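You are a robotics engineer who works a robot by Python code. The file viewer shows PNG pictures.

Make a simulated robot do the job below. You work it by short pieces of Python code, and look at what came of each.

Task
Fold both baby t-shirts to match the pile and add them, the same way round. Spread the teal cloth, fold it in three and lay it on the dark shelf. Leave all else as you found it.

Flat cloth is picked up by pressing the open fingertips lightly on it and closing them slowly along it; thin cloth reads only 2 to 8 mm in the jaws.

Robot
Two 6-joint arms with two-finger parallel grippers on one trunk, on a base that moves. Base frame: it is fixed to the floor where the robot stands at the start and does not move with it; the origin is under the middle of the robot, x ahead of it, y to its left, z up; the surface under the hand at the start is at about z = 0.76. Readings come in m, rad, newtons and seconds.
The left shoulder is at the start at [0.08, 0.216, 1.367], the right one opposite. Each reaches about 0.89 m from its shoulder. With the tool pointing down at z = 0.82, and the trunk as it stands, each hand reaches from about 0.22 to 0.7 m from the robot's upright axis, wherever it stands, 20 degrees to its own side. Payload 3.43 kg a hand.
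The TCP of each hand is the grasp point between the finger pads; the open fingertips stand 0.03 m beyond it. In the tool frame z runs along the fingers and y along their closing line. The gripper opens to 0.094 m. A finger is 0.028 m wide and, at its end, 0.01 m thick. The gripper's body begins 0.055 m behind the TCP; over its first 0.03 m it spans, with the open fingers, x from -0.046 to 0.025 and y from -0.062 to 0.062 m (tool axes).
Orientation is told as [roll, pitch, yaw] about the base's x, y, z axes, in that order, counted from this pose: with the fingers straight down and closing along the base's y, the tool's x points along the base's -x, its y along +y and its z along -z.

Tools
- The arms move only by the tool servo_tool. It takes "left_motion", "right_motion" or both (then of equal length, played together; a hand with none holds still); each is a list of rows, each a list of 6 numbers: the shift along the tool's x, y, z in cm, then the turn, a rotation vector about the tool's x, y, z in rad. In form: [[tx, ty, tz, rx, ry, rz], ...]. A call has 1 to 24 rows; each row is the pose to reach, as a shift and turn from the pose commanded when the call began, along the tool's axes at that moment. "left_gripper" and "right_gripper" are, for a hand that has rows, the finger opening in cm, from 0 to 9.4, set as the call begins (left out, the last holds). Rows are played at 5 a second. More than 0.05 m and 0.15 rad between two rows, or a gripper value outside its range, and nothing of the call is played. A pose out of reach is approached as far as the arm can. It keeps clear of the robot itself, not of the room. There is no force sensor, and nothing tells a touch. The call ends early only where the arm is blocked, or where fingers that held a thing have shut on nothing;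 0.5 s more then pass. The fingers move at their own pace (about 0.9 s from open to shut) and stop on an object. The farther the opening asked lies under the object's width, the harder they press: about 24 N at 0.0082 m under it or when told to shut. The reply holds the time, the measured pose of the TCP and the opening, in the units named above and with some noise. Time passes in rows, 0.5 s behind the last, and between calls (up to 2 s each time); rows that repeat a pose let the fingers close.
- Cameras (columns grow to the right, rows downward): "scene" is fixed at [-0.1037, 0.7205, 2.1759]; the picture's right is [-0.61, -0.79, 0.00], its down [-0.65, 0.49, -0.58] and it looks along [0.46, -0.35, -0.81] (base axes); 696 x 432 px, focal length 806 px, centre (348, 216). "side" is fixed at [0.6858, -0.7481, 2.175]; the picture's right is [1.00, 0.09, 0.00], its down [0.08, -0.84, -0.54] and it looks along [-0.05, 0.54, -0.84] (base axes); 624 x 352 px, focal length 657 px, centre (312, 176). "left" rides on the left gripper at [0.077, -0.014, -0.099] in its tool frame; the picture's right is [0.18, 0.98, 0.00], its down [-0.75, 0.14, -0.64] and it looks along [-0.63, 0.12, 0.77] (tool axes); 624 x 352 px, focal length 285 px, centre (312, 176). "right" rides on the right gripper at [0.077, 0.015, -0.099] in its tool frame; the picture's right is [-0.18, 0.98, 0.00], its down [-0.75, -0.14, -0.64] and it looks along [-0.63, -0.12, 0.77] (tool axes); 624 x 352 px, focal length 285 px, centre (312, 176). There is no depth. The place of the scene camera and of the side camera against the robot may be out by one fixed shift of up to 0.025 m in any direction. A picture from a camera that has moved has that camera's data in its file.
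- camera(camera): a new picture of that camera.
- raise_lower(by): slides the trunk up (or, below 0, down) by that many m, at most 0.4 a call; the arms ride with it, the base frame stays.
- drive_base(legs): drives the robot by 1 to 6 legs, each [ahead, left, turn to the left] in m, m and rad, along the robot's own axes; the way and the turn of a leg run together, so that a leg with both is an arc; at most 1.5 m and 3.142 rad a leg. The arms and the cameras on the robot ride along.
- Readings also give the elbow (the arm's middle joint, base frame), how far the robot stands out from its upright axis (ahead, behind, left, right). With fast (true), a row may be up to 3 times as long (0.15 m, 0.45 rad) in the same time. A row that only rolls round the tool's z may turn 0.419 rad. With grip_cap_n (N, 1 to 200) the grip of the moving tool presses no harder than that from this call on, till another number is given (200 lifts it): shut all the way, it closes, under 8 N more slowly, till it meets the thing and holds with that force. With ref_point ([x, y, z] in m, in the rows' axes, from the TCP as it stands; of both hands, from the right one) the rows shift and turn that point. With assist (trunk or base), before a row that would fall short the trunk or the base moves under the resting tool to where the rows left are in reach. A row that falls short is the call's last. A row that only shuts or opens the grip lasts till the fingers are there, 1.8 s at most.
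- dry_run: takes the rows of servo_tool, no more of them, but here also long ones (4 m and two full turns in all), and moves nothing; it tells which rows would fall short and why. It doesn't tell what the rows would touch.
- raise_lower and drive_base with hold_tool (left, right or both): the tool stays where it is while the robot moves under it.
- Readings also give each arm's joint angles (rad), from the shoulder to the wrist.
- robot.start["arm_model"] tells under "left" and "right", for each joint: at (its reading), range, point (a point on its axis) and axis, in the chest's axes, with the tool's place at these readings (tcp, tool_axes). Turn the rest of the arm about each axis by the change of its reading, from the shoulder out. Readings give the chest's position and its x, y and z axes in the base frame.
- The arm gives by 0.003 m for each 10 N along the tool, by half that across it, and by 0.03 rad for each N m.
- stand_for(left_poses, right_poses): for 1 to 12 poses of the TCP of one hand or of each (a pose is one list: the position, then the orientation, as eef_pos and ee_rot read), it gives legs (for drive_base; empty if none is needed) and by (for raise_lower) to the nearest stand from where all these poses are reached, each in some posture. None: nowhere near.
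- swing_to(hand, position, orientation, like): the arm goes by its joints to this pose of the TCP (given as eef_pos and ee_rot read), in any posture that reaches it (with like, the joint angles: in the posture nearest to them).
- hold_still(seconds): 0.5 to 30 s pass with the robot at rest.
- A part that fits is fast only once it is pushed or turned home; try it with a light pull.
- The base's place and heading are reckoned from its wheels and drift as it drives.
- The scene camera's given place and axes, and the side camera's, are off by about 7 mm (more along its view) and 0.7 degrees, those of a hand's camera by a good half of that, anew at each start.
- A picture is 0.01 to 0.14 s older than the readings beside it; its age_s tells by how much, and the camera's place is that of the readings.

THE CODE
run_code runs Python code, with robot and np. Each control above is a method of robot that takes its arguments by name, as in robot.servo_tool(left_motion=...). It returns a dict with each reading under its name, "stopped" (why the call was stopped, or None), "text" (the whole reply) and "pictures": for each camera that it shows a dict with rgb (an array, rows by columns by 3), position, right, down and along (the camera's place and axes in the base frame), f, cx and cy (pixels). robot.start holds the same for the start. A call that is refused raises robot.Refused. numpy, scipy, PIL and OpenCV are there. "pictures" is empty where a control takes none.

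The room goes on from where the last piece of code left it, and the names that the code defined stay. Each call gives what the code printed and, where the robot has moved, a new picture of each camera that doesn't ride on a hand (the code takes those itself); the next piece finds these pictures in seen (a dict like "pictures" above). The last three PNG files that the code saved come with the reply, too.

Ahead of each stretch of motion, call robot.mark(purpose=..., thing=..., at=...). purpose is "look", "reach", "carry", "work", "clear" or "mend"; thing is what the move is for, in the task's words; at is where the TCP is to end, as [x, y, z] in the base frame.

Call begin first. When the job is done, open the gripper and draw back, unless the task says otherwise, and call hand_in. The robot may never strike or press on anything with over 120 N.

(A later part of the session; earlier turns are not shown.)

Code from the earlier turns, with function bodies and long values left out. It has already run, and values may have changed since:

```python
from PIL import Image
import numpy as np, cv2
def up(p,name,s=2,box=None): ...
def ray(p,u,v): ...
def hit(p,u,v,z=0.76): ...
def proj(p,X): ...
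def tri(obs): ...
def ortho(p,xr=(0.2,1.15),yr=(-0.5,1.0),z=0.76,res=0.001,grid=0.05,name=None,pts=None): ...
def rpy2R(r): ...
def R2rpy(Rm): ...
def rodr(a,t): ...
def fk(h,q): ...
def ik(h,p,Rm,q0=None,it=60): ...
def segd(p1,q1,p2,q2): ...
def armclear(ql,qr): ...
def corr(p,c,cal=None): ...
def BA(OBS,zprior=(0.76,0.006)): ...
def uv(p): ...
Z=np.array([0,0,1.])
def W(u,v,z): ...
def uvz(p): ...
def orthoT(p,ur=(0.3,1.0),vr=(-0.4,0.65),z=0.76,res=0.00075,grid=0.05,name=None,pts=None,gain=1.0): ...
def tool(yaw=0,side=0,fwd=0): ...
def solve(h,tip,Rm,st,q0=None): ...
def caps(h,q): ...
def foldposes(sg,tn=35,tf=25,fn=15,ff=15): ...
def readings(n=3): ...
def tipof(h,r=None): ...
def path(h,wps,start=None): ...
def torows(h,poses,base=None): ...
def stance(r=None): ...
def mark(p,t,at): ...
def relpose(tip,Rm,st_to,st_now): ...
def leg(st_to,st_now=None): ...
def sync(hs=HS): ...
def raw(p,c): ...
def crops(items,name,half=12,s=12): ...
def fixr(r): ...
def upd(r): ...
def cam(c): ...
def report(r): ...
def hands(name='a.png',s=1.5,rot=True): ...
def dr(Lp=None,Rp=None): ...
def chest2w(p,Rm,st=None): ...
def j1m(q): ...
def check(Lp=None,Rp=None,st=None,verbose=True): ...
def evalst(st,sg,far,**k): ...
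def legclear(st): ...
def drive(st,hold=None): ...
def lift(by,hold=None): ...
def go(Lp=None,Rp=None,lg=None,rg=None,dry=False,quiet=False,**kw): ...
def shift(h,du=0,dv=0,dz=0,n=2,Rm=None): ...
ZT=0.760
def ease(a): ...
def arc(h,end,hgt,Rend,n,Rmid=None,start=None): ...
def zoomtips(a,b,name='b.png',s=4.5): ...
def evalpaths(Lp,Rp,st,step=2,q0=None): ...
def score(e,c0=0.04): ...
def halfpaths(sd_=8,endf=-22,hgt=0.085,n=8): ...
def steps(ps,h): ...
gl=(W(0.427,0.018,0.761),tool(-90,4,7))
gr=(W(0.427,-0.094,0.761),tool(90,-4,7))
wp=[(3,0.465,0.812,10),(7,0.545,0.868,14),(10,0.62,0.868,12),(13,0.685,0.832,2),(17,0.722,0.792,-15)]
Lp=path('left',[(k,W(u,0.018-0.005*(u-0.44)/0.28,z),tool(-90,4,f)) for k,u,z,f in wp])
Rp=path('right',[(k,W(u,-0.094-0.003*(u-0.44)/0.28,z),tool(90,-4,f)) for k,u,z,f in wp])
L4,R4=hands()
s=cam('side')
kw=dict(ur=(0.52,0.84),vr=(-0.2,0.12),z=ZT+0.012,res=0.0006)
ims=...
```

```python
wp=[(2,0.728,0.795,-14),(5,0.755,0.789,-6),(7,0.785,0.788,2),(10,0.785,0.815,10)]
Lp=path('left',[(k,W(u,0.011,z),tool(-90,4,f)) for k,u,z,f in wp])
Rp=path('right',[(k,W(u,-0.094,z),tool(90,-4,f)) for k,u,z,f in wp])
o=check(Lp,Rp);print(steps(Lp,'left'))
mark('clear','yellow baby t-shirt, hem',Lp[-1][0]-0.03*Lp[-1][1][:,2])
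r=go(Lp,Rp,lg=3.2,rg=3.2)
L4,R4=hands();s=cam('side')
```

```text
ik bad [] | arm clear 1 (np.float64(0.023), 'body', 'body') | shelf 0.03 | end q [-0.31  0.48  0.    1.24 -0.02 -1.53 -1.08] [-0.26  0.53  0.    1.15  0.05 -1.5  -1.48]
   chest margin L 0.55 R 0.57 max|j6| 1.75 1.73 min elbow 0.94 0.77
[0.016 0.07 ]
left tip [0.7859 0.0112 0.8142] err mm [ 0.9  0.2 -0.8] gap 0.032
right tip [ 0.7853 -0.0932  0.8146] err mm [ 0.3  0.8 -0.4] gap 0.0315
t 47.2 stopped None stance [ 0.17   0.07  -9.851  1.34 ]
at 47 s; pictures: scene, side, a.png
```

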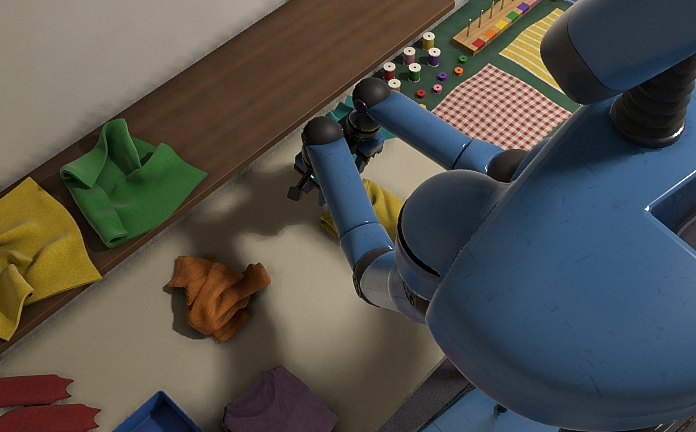

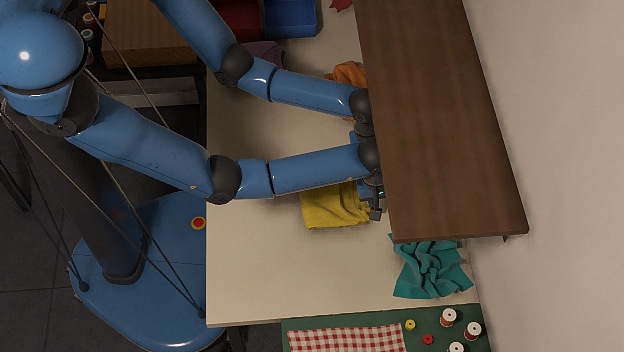

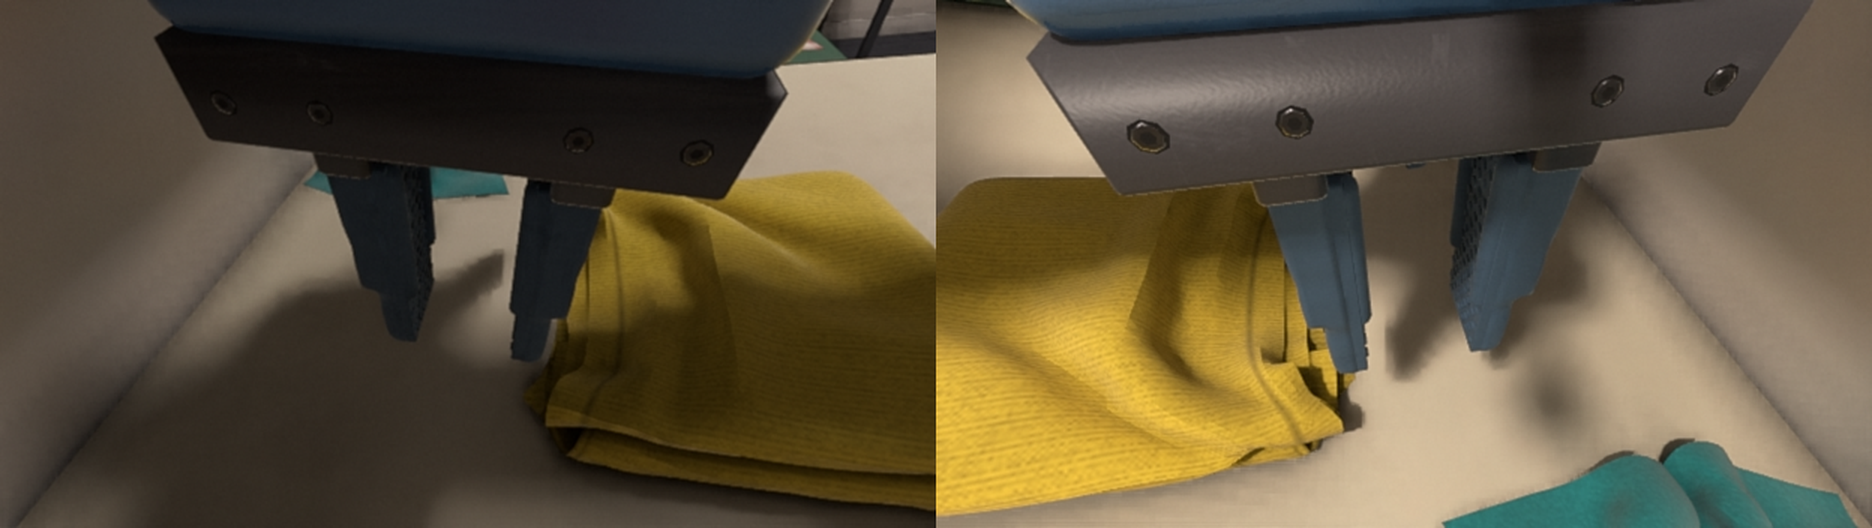

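```python
Lp=path('left',[(4,W(0.725,0.005,0.835),tool(-90,2,14)),(13,W(0.60,-0.04,0.812),tool(-90,0,14))])
Rp=path('right',[(4,W(0.72,-0.125,0.835),tool(85,-4,14)),(13,W(0.43,-0.27,0.84),tool(40,0,5))])
o=check(Lp,Rp);print(steps(Lp,'left'),steps(Rp,'right'))
mark('reach','folded yellow baby t-shirt',W(0.60,-0.04,0.795))
r=go(Lp,Rp,lg=4.6)
L4,R4=hands();s=cam('side');c_=cam('scene')
kw=dict(ur=(0.52,0.84),vr=(-0.2,0.12),z=ZT+0.012,res=0.0006)
Image.fromarray(np.hstack([orthoT(p,gain=g,**kw) for p,g in ((s,1.4),(L4,1.4),(c_,1.2))])).save('c.png')
```

```text
ik bad [] | arm clear 0 (np.float64(0.026), 'body', 'body') | shelf 0.027 | end q [-0.7   0.14  0.    1.72 -0.19 -1.69 -0.73] [ 0.35 -0.32  0.    2.29  0.05 -1.89 -1.2 ]
   chest margin L 0.26 R 0.60 max|j6| 1.69 1.89 min elbow 1.29 1.21
[0.022 0.026] [0.048 0.122]
left tip [ 0.6006 -0.04    0.8117] err mm [ 0.6 -0.  -0.3] gap 0.046
right tip [ 0.4306 -0.2694  0.8402] err mm [0.6 0.6 0.2] gap 0.0315
t 50.4 stopped None stance [ 0.17   0.07  -9.851  1.34 ]
at 50 s; pictures: scene, side, a.png, c.png
```

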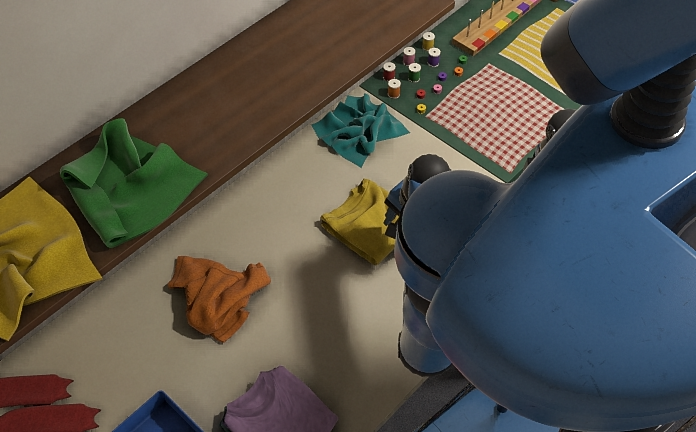

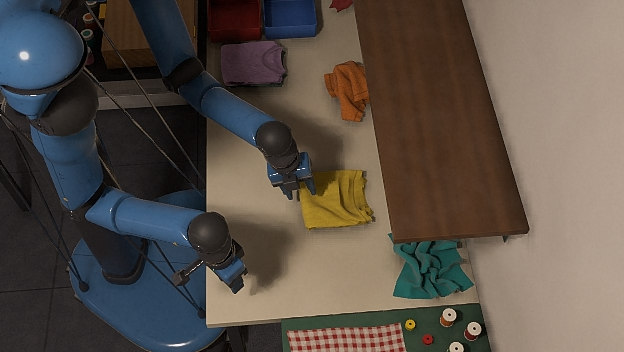

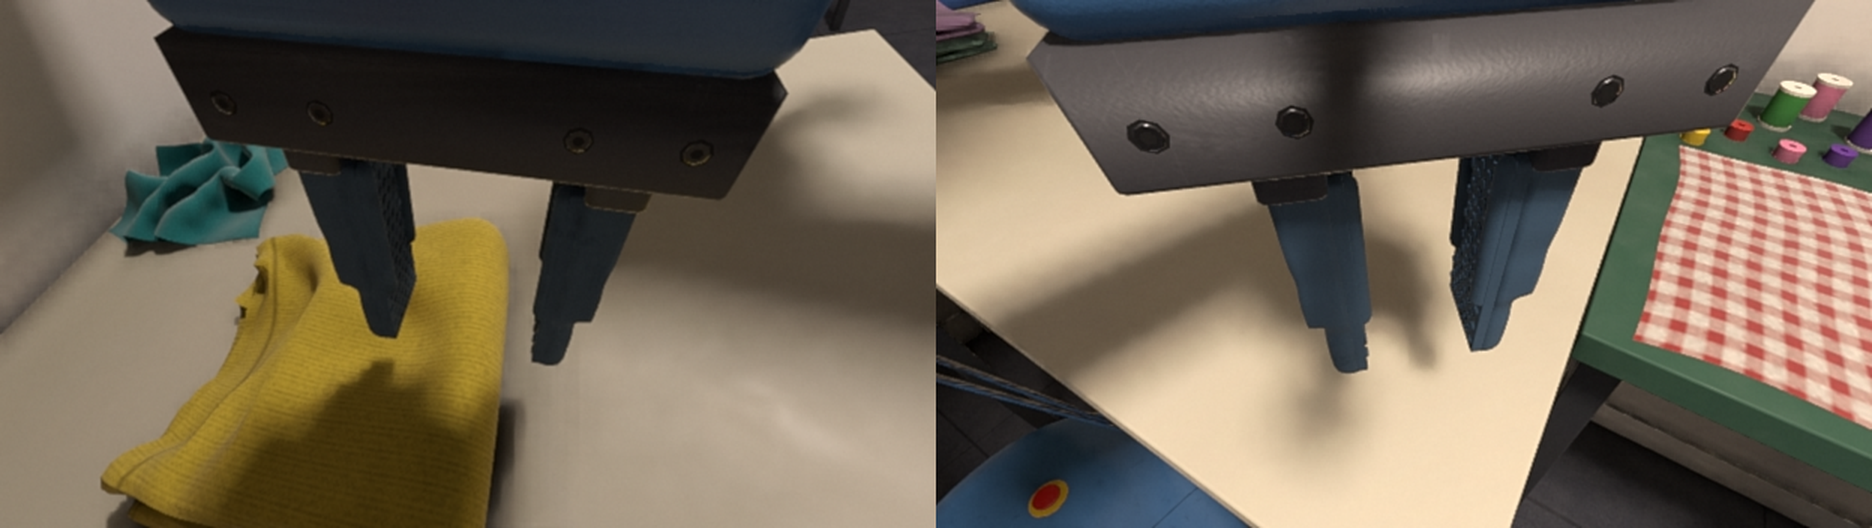

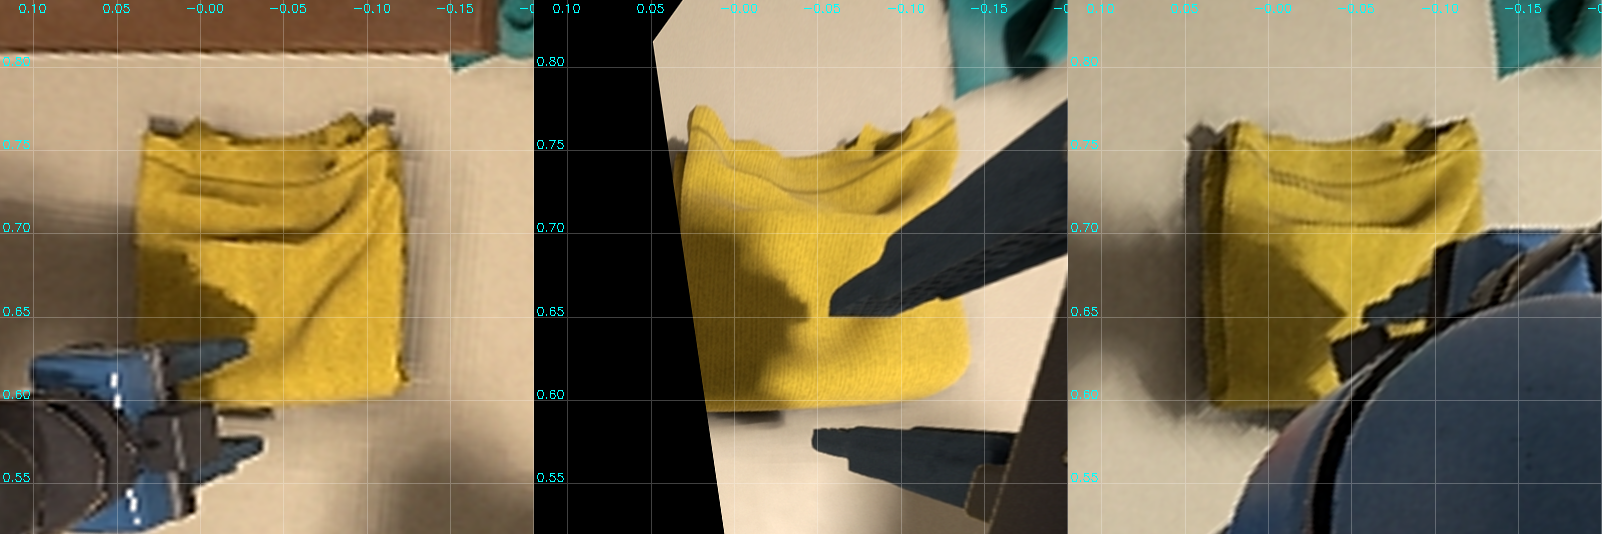

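```python
def scoop(Fu,v,Nz,g,phi,yaw):
    e=np.array([np.cos(np.radians(phi)),np.sin(np.radians(phi))])
    return (W(Fu-e[0]*g/2,v,Nz+e[1]*g/2),tool(yaw,0,phi))
p0=scoop(0.633,-0.041,0.7615,0.046,11,-90);p1=scoop(0.633,-0.041,0.7620,0.026,18,-90);p2=scoop(0.633,-0.041,0.7635,0.008,26,-90)
print([uvz(p[0]) for p in (p0,p1,p2)])
r=go(path('left',[(5,*p0)]))
a=cam('left')
r=go([p1],lg=2.6);b=cam('left')
r=go([p2],lg=0);c=cam('left')
up(np.clip(np.hstack([p['rgb'][::-1,::-1][110:352,130:430] for p in (a,b,c)])*1.5,0,255).astype(np.uint8),'a.png',2)
```

```text
[array([ 0.6104, -0.041 ,  0.7659]), array([ 0.6206, -0.041 ,  0.766 ]), array([ 0.6294, -0.041 ,  0.7653])]
left tip [ 0.6105 -0.0409  0.7666] err mm [0.1 0.1 0.7] gap 0.046
right tip [ 0.4304 -0.2693  0.8403] err mm [0.4 0.7 0.3] gap 0.0315
t 51.7 stopped None stance [ 0.169  0.07  -9.851  1.34 ]
left tip [ 0.6201 -0.0404  0.7673] err mm [-0.6  0.6  1.3] gap 0.0262
right tip [ 0.4306 -0.2691  0.8402] err mm [0.6 0.9 0.2] gap 0.0315
t 52.6 stopped None stance [ 0.169  0.07  -9.84   1.34 ]
left tip [ 0.6305 -0.0414  0.7672] err mm [ 1.1 -0.4  1.9] gap 0.008
right tip [ 0.4304 -0.2693  0.8403] err mm [0.4 0.7 0.3] gap 0.0315
t 54.2 stopped None stance [ 0.169  0.07  -9.851  1.34 ]
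at 54 s; pictures: scene, side, a.png
```

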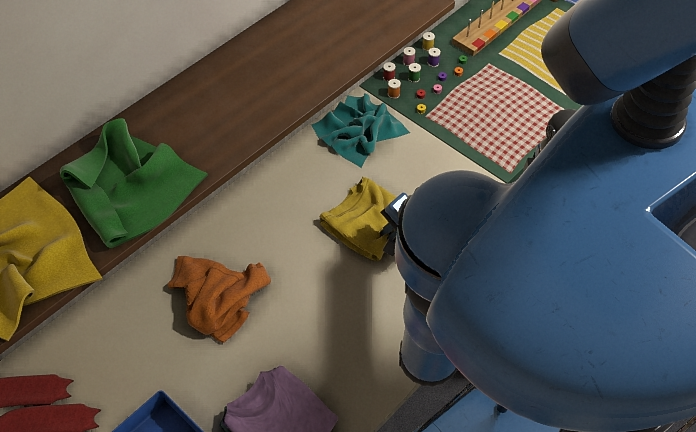

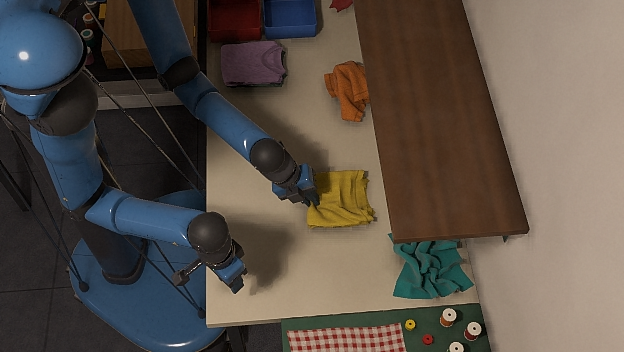

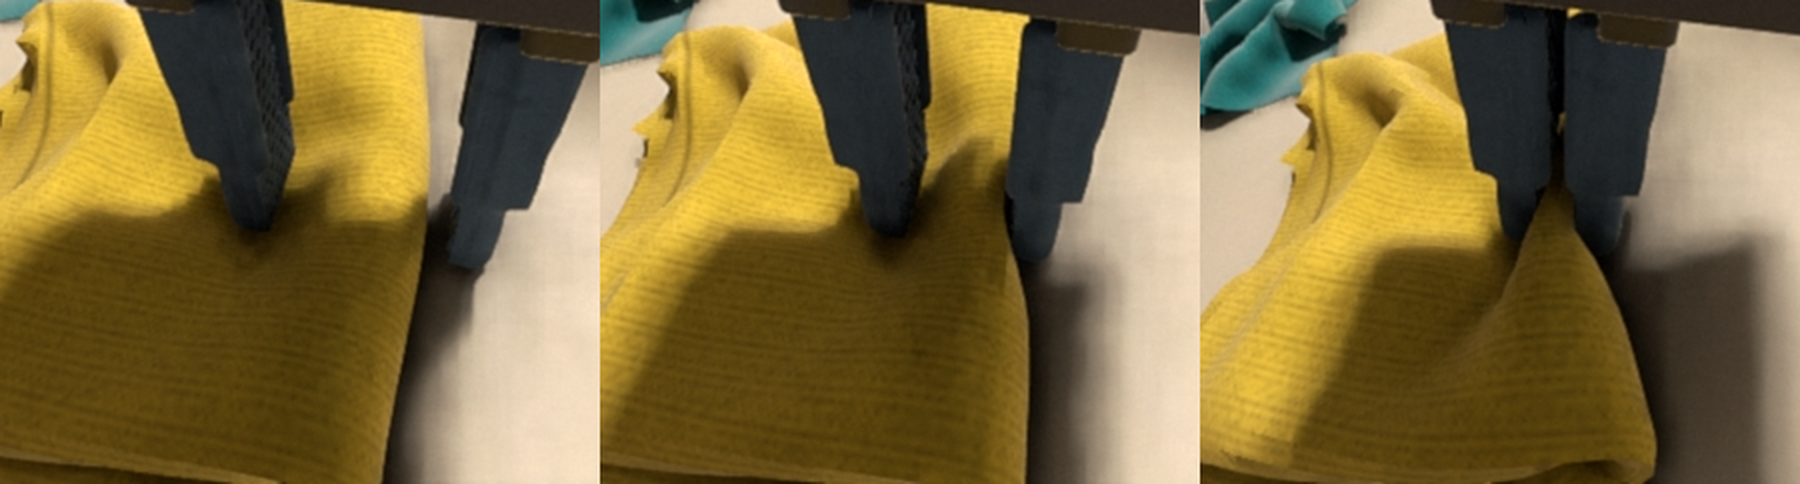

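```python
s=cam('side')
kw=dict(ur=(0.3,0.95),vr=(0.15,0.65),z=0.797,res=0.0007)
Image.fromarray(np.hstack([orthoT(p,gain=g,**kw) for p,g in ((s,1.6),(cam('scene'),1.3))])).save('c.png')
up(np.clip(s['rgb']*1.8,0,255).astype(np.uint8),'b.png',6,(80,0,330,110))
PL=[(W(0.61,0.405,0.965),tool(90,0,5)),(W(0.59,0.405,0.935),tool(90,0,10)),(W(0.54,0.405,0.905),tool(90,0,22)),(W(0.485,0.405,0.855),tool(90,0,36)),(W(0.453,0.405,0.818),tool(90,0,45)),(W(0.40,0.405,0.83),tool(90,0,45))]
res=[]
for ub in [-0.05,0.0,0.05,0.1,0.17]:
  for vb in [0.02,0.07,0.11]:
    for hd in [-10,0,10,20,30]:
      for zc in [1.37,1.42,1.47]:
        e=evalpaths(PL,None,(ub,vb,hd,zc),1);res.append((round(score(e),2),(ub,vb,hd,zc),e))
res.sort(key=lambda x:-x[0])
for r_ in res[:10]:print(r_)
for st in [(0.1,0.07,-10,1.47),(0.05,0.07,0,1.47),(0.1,0.07,10,1.47),(0.17,0.07,30,1.47)]:
    print(st);q=None
    for p in PL: q,e=solve('left',*p,st,q);print('  ',round(e,3),q.round(2))
```

```text
(2.53, (0.1, 0.11, 30, 1.47), (9.0, 0.454, 1.236, 1.675, 0.076))
(2.5, (-0.05, 0.02, -10, 1.42), (9.0, 1.345, 1.233, 1.77, 0.075))
(2.5, (-0.05, 0.07, -10, 1.42), (9.0, 1.266, 1.312, 1.802, 0.075))
(2.5, (-0.05, 0.07, -10, 1.47), (9.0, 1.271, 1.189, 1.658, 0.075))
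(2.5, (-0.05, 0.07, 0, 1.37), (9.0, 1.03, 1.237, 1.857, 0.075))
(2.5, (-0.05, 0.11, -10, 1.42), (9.0, 1.2, 1.357, 1.819, 0.075))
(2.5, (-0.05, 0.11, -10, 1.47), (9.0, 1.206, 1.237, 1.676, 0.075))
(2.5, (-0.05, 0.11, 0, 1.37), (9.0, 0.963, 1.277, 1.874, 0.075))
(2.5, (-0.05, 0.11, 0, 1.42), (9.0, 0.966, 1.177, 1.741, 0.075))
(2.5, (0.0, 0.02, -10, 1.42), (9.0, 1.41, 1.469, 1.869, 0.075))
(0.1, 0.07, -10, 1.47)
   0.0 [ 0.52  0.14  0.    1.8   0.03 -1.86  1.23]
   0.0 [ 0.56  0.02  0.    1.84  0.07 -1.71  1.2 ]
   0.0 [ 0.7  -0.23  0.    1.96  0.19 -1.4   1.05]
   0.0 [ 0.98 -0.44  0.    1.87  0.52 -1.03  0.58]
   0.0 [ 1.27 -0.47  0.    1.68  0.85 -0.99  0.07]
   0.0 [ 1.62 -0.52  0.    1.75  0.83 -1.24 -0.16]
(0.05, 0.07, 0, 1.47)
   0.0 [ 0.25  0.35  0.    1.51  0.02 -1.78  1.32]
   0.0 [ 0.28  0.23  0.    1.58  0.05 -1.65  1.3 ]
   0.0 [ 0.35 -0.03  0.    1.77  0.13 -1.38  1.21]
   0.0 [ 0.5  -0.28  0.    1.76  0.36 -0.94  0.94]
   0.0 [ 0.65 -0.36  0.    1.61  0.71 -0.72  0.5 ]
   0.0 [ 0.85 -0.47  0.    1.72  0.79 -0.85  0.3 ]
(0.1, 0.07, 10, 1.47)
   0.0 [ 0.06  0.32  0.    1.57  0.02 -1.8   1.34]
   0.0 [ 0.09  0.19  0.    1.63  0.04 -1.66  1.32]
   0.0 [ 0.16 -0.07  0.    1.81  0.13 -1.38  1.23]
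   0.0 [ 0.31 -0.32  0.    1.79  0.35 -0.93  0.95]
   0.0 [ 0.47 -0.4   0.    1.64  0.72 -0.7   0.5 ]
   0.0 [ 0.69 -0.51  0.    1.74  0.81 -0.84  0.27]
(0.17, 0.07, 30, 1.47)
   0.0 [-0.29  0.34  0.    1.53  0.02 -1.78  1.34]
   0.0 [-0.27  0.22  0.    1.6   0.04 -1.65  1.32]
   0.0 [-0.2  -0.05  0.    1.79  0.12 -1.37  1.24]
   0.0 [-0.06 -0.3   0.    1.77  0.34 -0.93  0.98]
   0.0 [ 0.09 -0.38  0.    1.63  0.69 -0.69  0.54]
   0.0 [ 0.29 -0.49  0.    1.74  0.79 -0.81  0.33]
at 54 s; pictures: c.png, b.png
```

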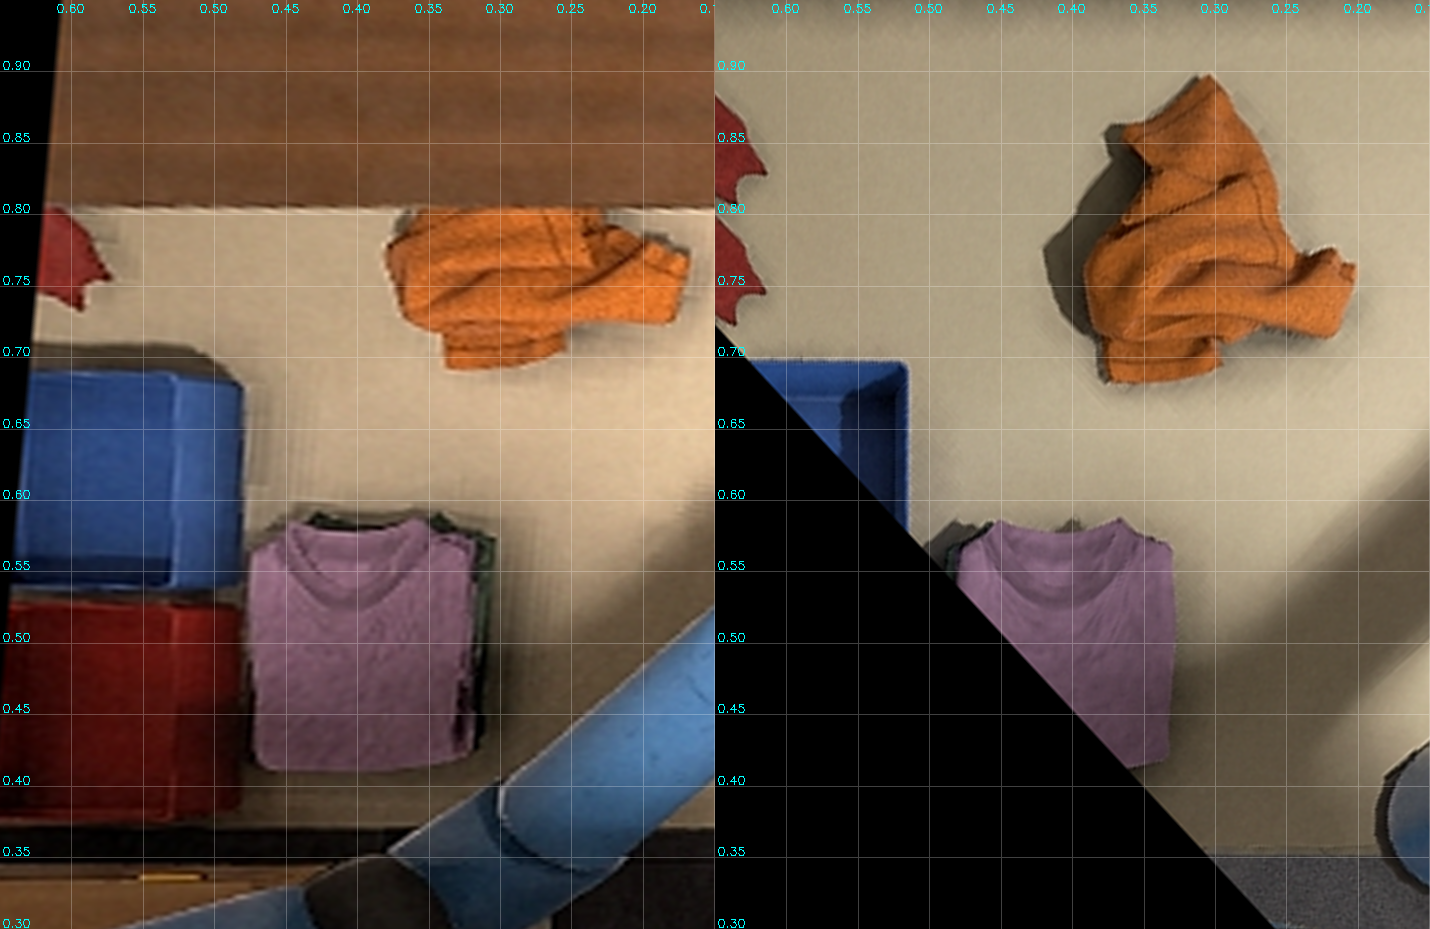

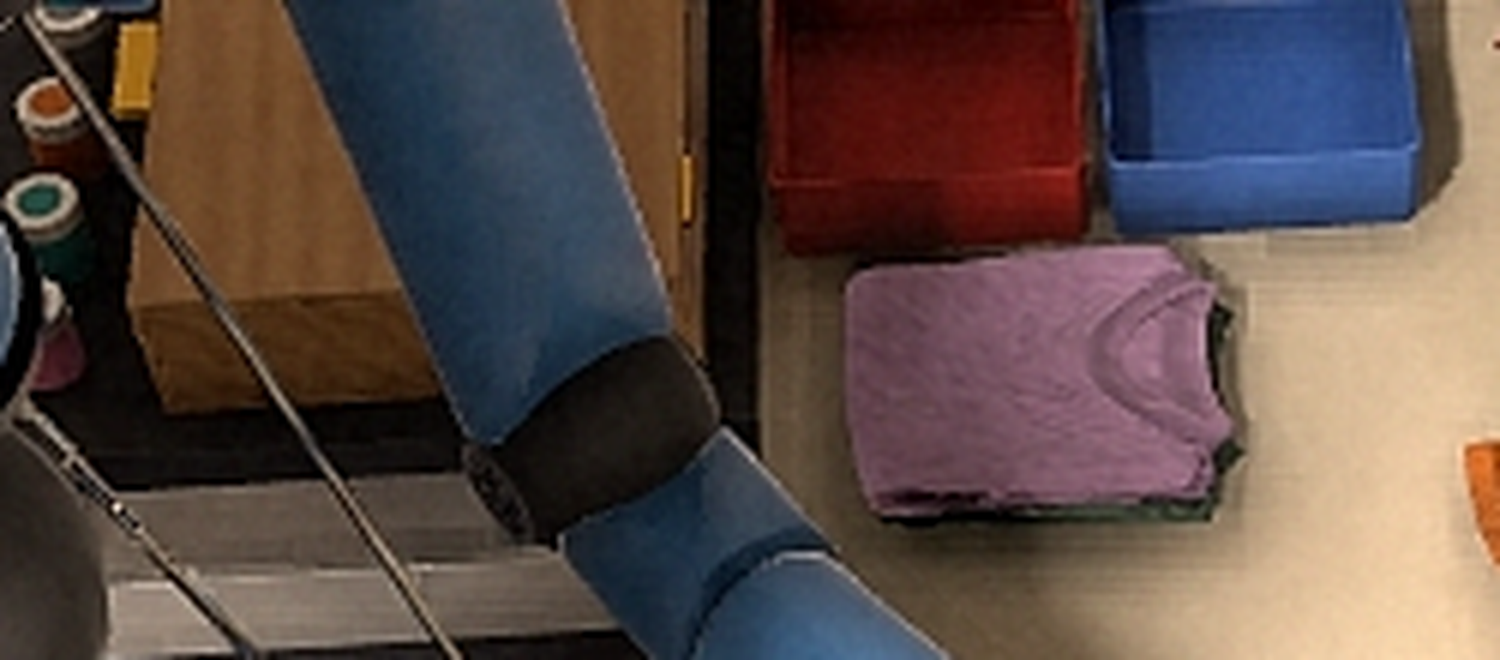

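```python
mark('carry','folded yellow baby t-shirt',W(0.432,0.401,0.84))
lift(0.14)
Lp=path('left',[(6,W(0.60,0.0,0.955),tool(-65,0,10))])
o=check(Lp,None);print(steps(Lp,'left'))
r=go(Lp)
L4,R4=hands();s=cam('side');c_=cam('scene')
up(np.clip(s['rgb']*1.4,0,255).astype(np.uint8),'b.png',8,(230,80,390,220))
```

```text
left tip [ 0.6295 -0.0403  0.9044] err mm [0. 0. 0.] gap 0.0075
right tip [ 0.4307 -0.2696  0.9791] err mm [0. 0. 0.] gap 0.0315
t 56.5 stopped None stance [ 0.17   0.07  -9.851  1.48 ]
ik bad [] | arm clear 0 (np.float64(0.155), 'wrist', 'body') | shelf 0.096 | end q [-0.6   0.09  0.    1.8  -0.12 -1.76 -0.39] [ 0.35 -0.32  0.    2.29  0.04 -1.9  -1.2 ]
   chest margin L 0.26 R 1.40 max|j6| 1.76 1.90 min elbow 1.59 2.29
[0.017 0.125]
left tip [ 6.000e-01 -4.000e-04  9.559e-01] err mm [-0.  -0.4  0.9] gap 0.0075
right tip [ 0.4307 -0.2696  0.9795] err mm [-0.1  0.   0.4] gap 0.0315
t 58.7 stopped None stance [ 0.17   0.07  -9.851  1.48 ]
at 61 s; pictures: scene, side, a.png, b.png
```

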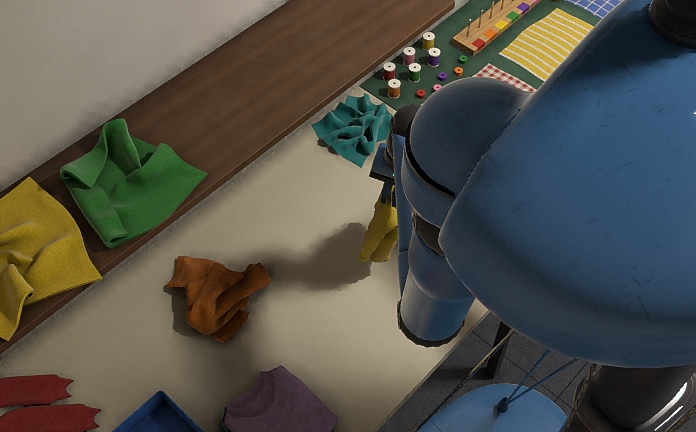

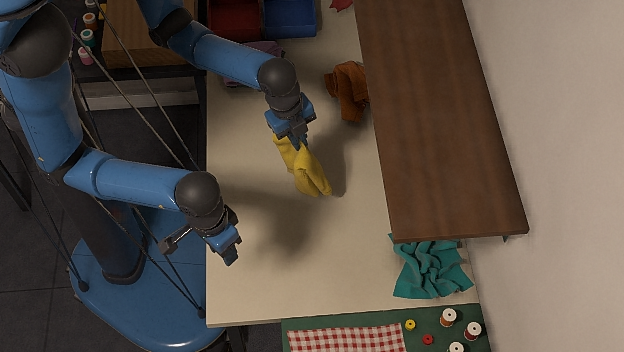

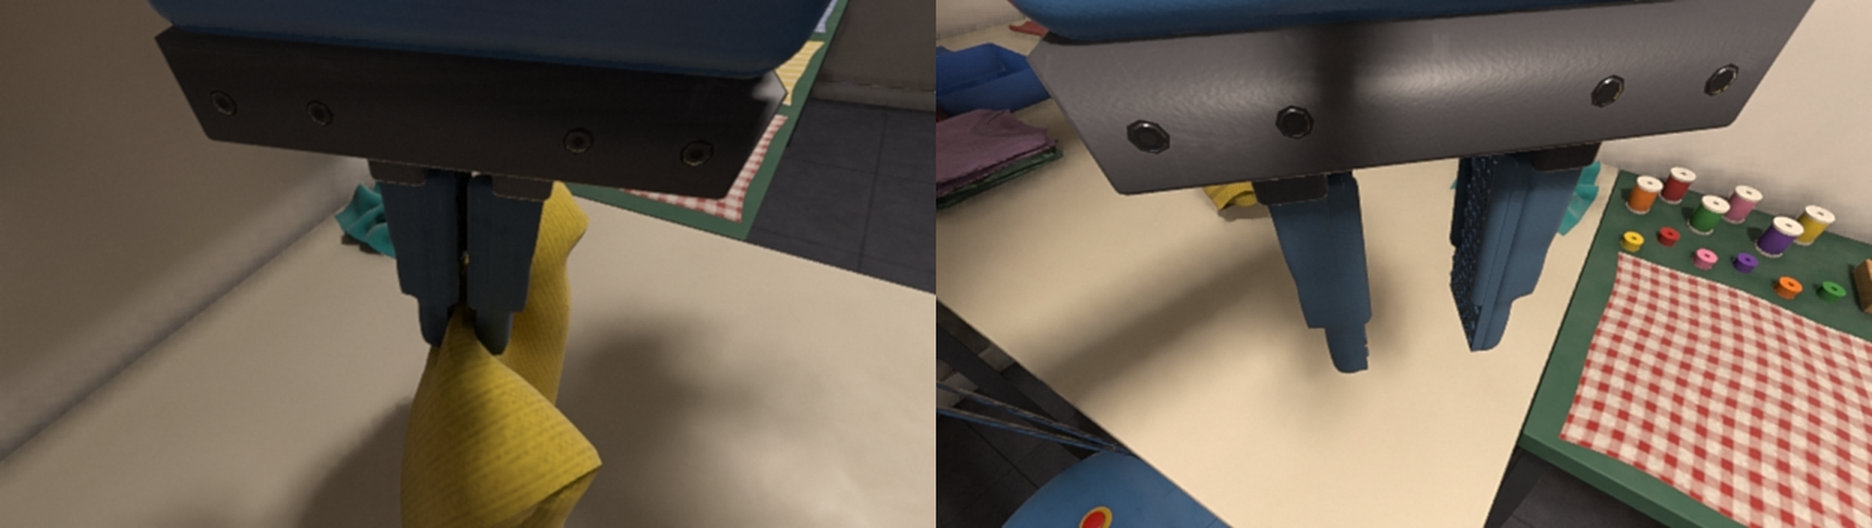

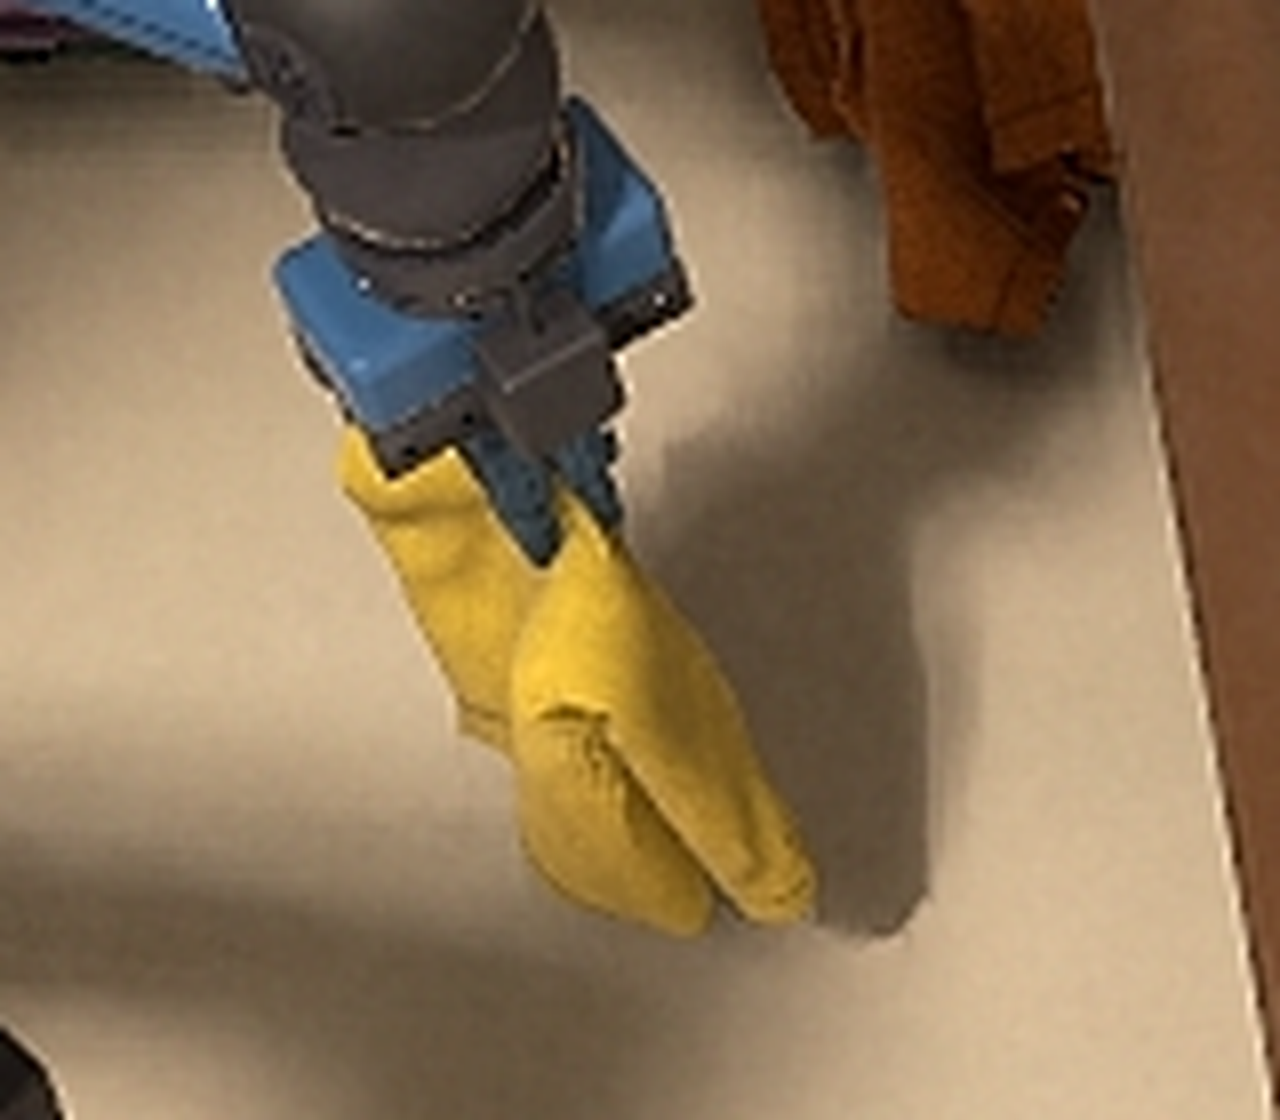

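```python
Lp=path('left',[(11,W(0.63,0.07,0.98),tool(10,0,6))])
o=check(Lp,None);print(steps(Lp,'left'))
r=go(Lp)
s=cam('side');c_=cam('scene')
up(np.clip(s['rgb']*1.4,0,255).astype(np.uint8),'a.png',8,(250,60,380,200))
up(np.clip(c_['rgb']*1.2,0,255).astype(np.uint8),'b.png',8,(290,130,430,290))
```

```text
ik bad [] | arm clear 0 (np.float64(0.186), 'body', 'body') | shelf 0.073 | end q [-0.38  0.09  0.    1.88 -0.06 -1.89  0.71] [ 0.35 -0.32  0.    2.29  0.04 -1.9  -1.2 ]
   chest margin L 0.39 R 1.40 max|j6| 1.89 1.90 min elbow 1.80 2.29
[0.011 0.178]
Traceback (most recent call last):
  File "code51", line 4, in <module>
    r=go(Lp)
  File "code25", line 23, in go
    r=robot.servo_tool(**a)
Refused: row 4 steps farther than a row can; nothing moved
at 62 s; pictures: scene, side
```

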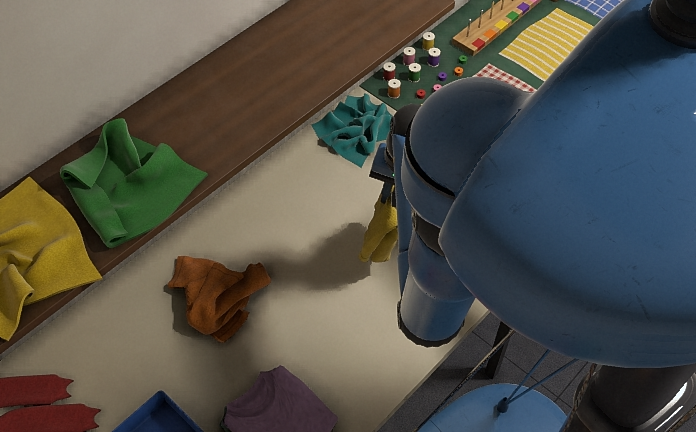

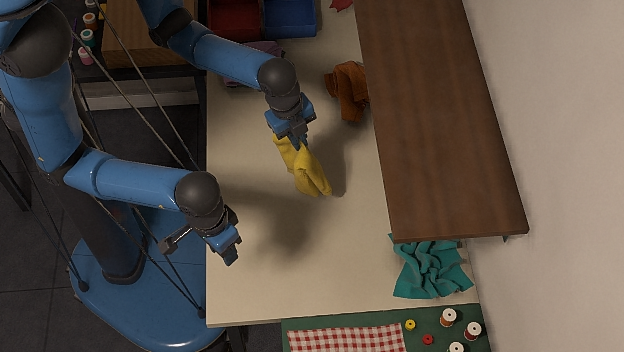

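```python
def plan(Lw=None,Rw=None,maxd=0.048,maxa=0.146):
    N=(Lw or Rw)[-1][0]
    for n in range(int(N),200):
        f=n/N;out=[];ok=True
        for h,w in (('left',Lw),('right',Rw)):
            if not w: out.append(None);continue
            ww=[(k*f,p,R_) for k,p,R_ in w];ww[-1]=(n,ww[-1][1],ww[-1][2])
            ps=path(h,ww);out.append(ps);m=steps(ps,h)
            ok&=m[0]<=maxd and m[1]<=maxa
        if ok: return out
Lp,_=plan([(2,W(0.603,0.008,0.96),tool(-54,0,9.5)),(9,W(0.627,0.062,0.979),tool(0,0,6.5)),(11,W(0.63,0.07,0.98),tool(10,0,6))])
print(len(Lp));o=check(Lp,None)
r=go(Lp)
s=cam('side');c_=cam('scene')
up(np.clip(s['rgb']*1.4,0,255).astype(np.uint8),'a.png',8,(250,60,380,200))
up(np.clip(c_['rgb']*1.2,0,255).astype(np.uint8),'b.png',7,(290,130,430,290))
```

```text
12
ik bad [] | arm clear 0 (np.float64(0.186), 'body', 'body') | shelf 0.073 | end q [-0.38  0.09  0.    1.88 -0.06 -1.89  0.71] [ 0.35 -0.32  0.    2.29  0.04 -1.9  -1.2 ]
   chest margin L 0.39 R 1.40 max|j6| 1.89 1.90 min elbow 1.80 2.29
left tip [0.6297 0.0699 0.9808] err mm [-0.3 -0.1  0.8] gap 0.0073
right tip [ 0.4307 -0.2695  0.9796] err mm [-0.1  0.1  0.5] gap 0.0315
t 64.9 stopped None stance [ 0.17   0.07  -9.851  1.48 ]
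at 66 s; pictures: scene, side, a.png, b.png
```

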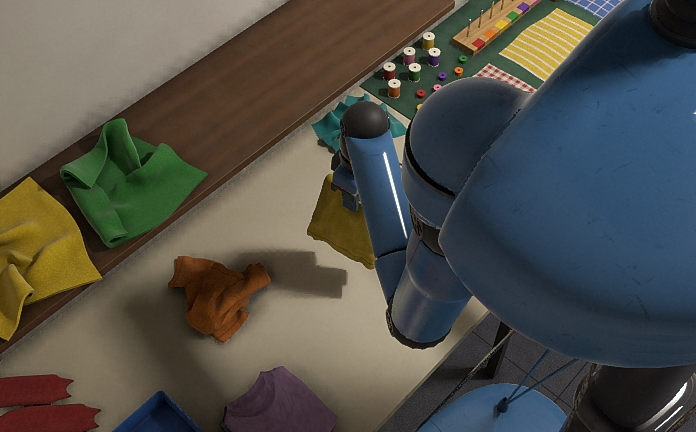

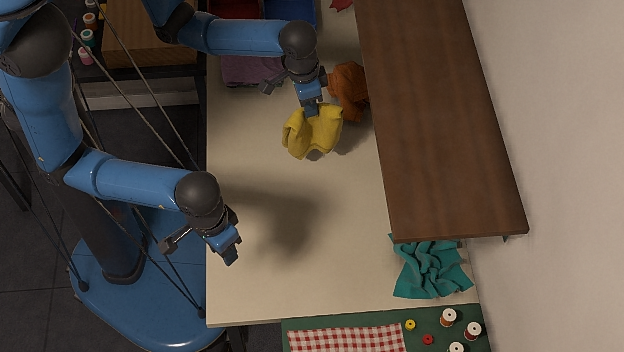

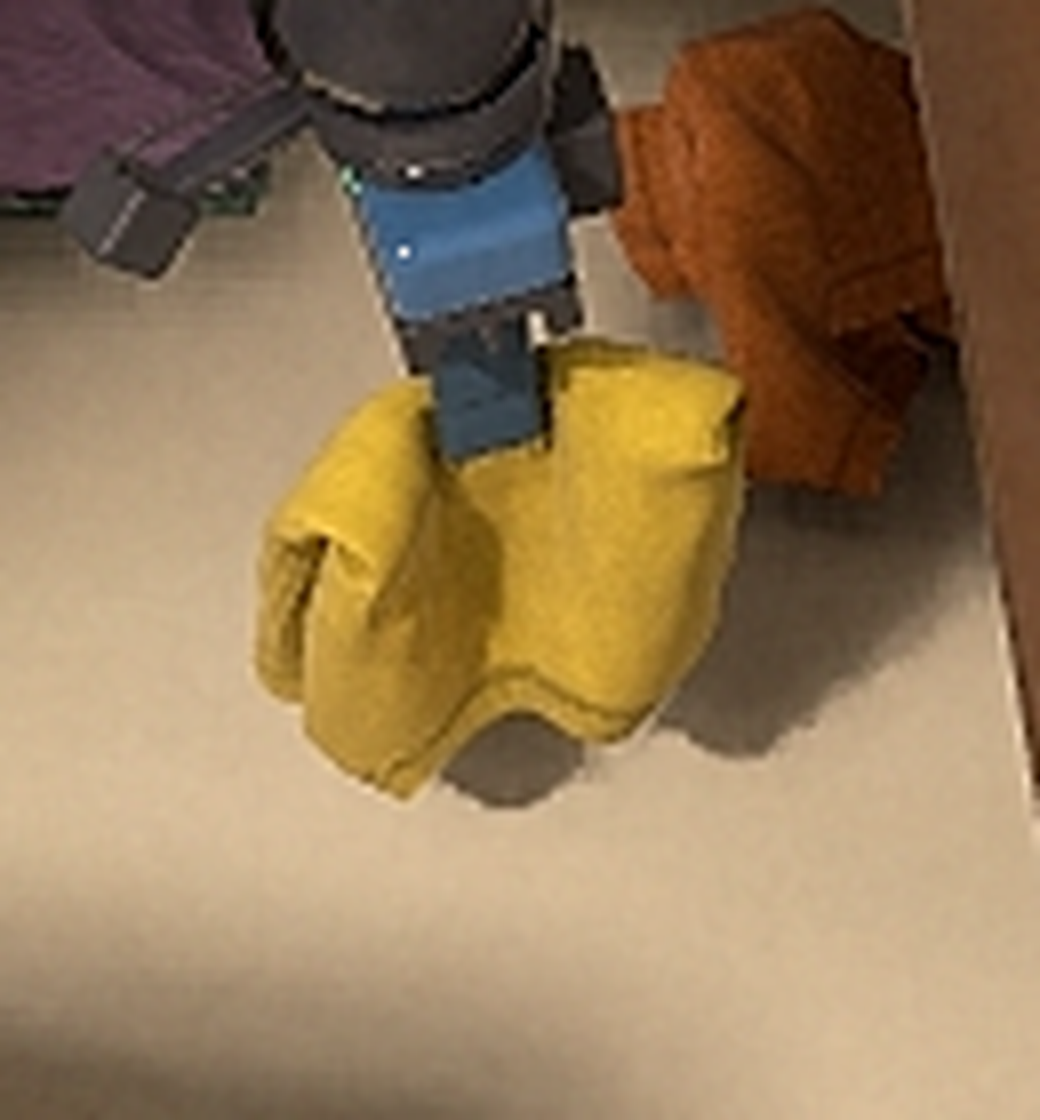

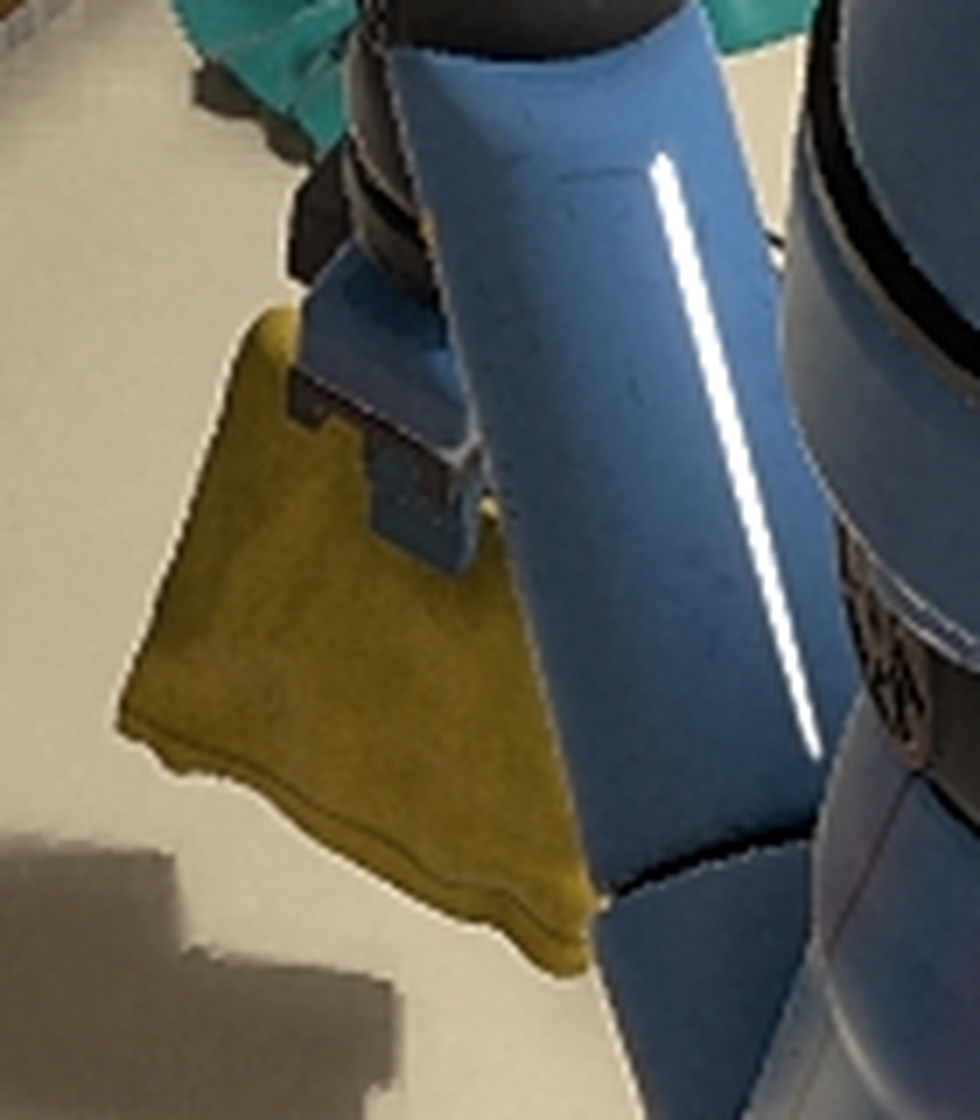

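```python
ST4=(0.1,0.09,10,1.48)
drive(ST4)
print(R2rpy(tipof('left')[1]))
t0,R0_=tipof('left')
Lp,_=plan([(10,W(0.625,0.401,0.972),tool(90,0,5))])
print(len(Lp));o=check(Lp,None)
r=go(Lp)
L4=cam('left');s=cam('side');c_=cam('scene')
up(np.clip(s['rgb']*1.5,0,255).astype(np.uint8),'a.png',8,(200,0,360,110))
up(np.clip(c_['rgb']*1.3,0,255).astype(np.uint8),'b.png',6,(140,260,360,432))
up(np.clip(L4['rgb'][::-1,::-1]*1.3,0,255).astype(np.uint8),'c.png',2)
```

```text
left tip [0.5361 0.2489 0.9797] err mm [0. 0. 0.] gap 0.007
right tip [ 0.4675 -0.1384  0.9787] err mm [0. 0. 0.] gap 0.0315
t 70.3 stopped None stance [ 0.106  0.089 10.535  1.48 ]
[-0.016 -0.103  0.71 ]
11
ik bad [] | arm clear 0 (np.float64(0.25), 'cam', 'body') | shelf 0.059 | end q [ 0.    0.33  0.    1.53  0.02 -1.78  1.39] [ 0.35 -0.32  0.    2.29  0.04 -1.9  -1.2 ]
   chest margin L 0.61 R 1.40 max|j6| 1.89 1.90 min elbow 1.53 2.29
left tip [0.6219 0.4021 0.9732] err mm [-3.1  1.1  1.2] gap 0.007
right tip [ 0.4652 -0.1376  0.9795] err mm [-2.4  0.8  0.8] gap 0.0315
t 73.7 stopped None stance [ 0.102  0.09  10.548  1.48 ]
at 75 s; pictures: scene, side, a.png, b.png, c.png
```

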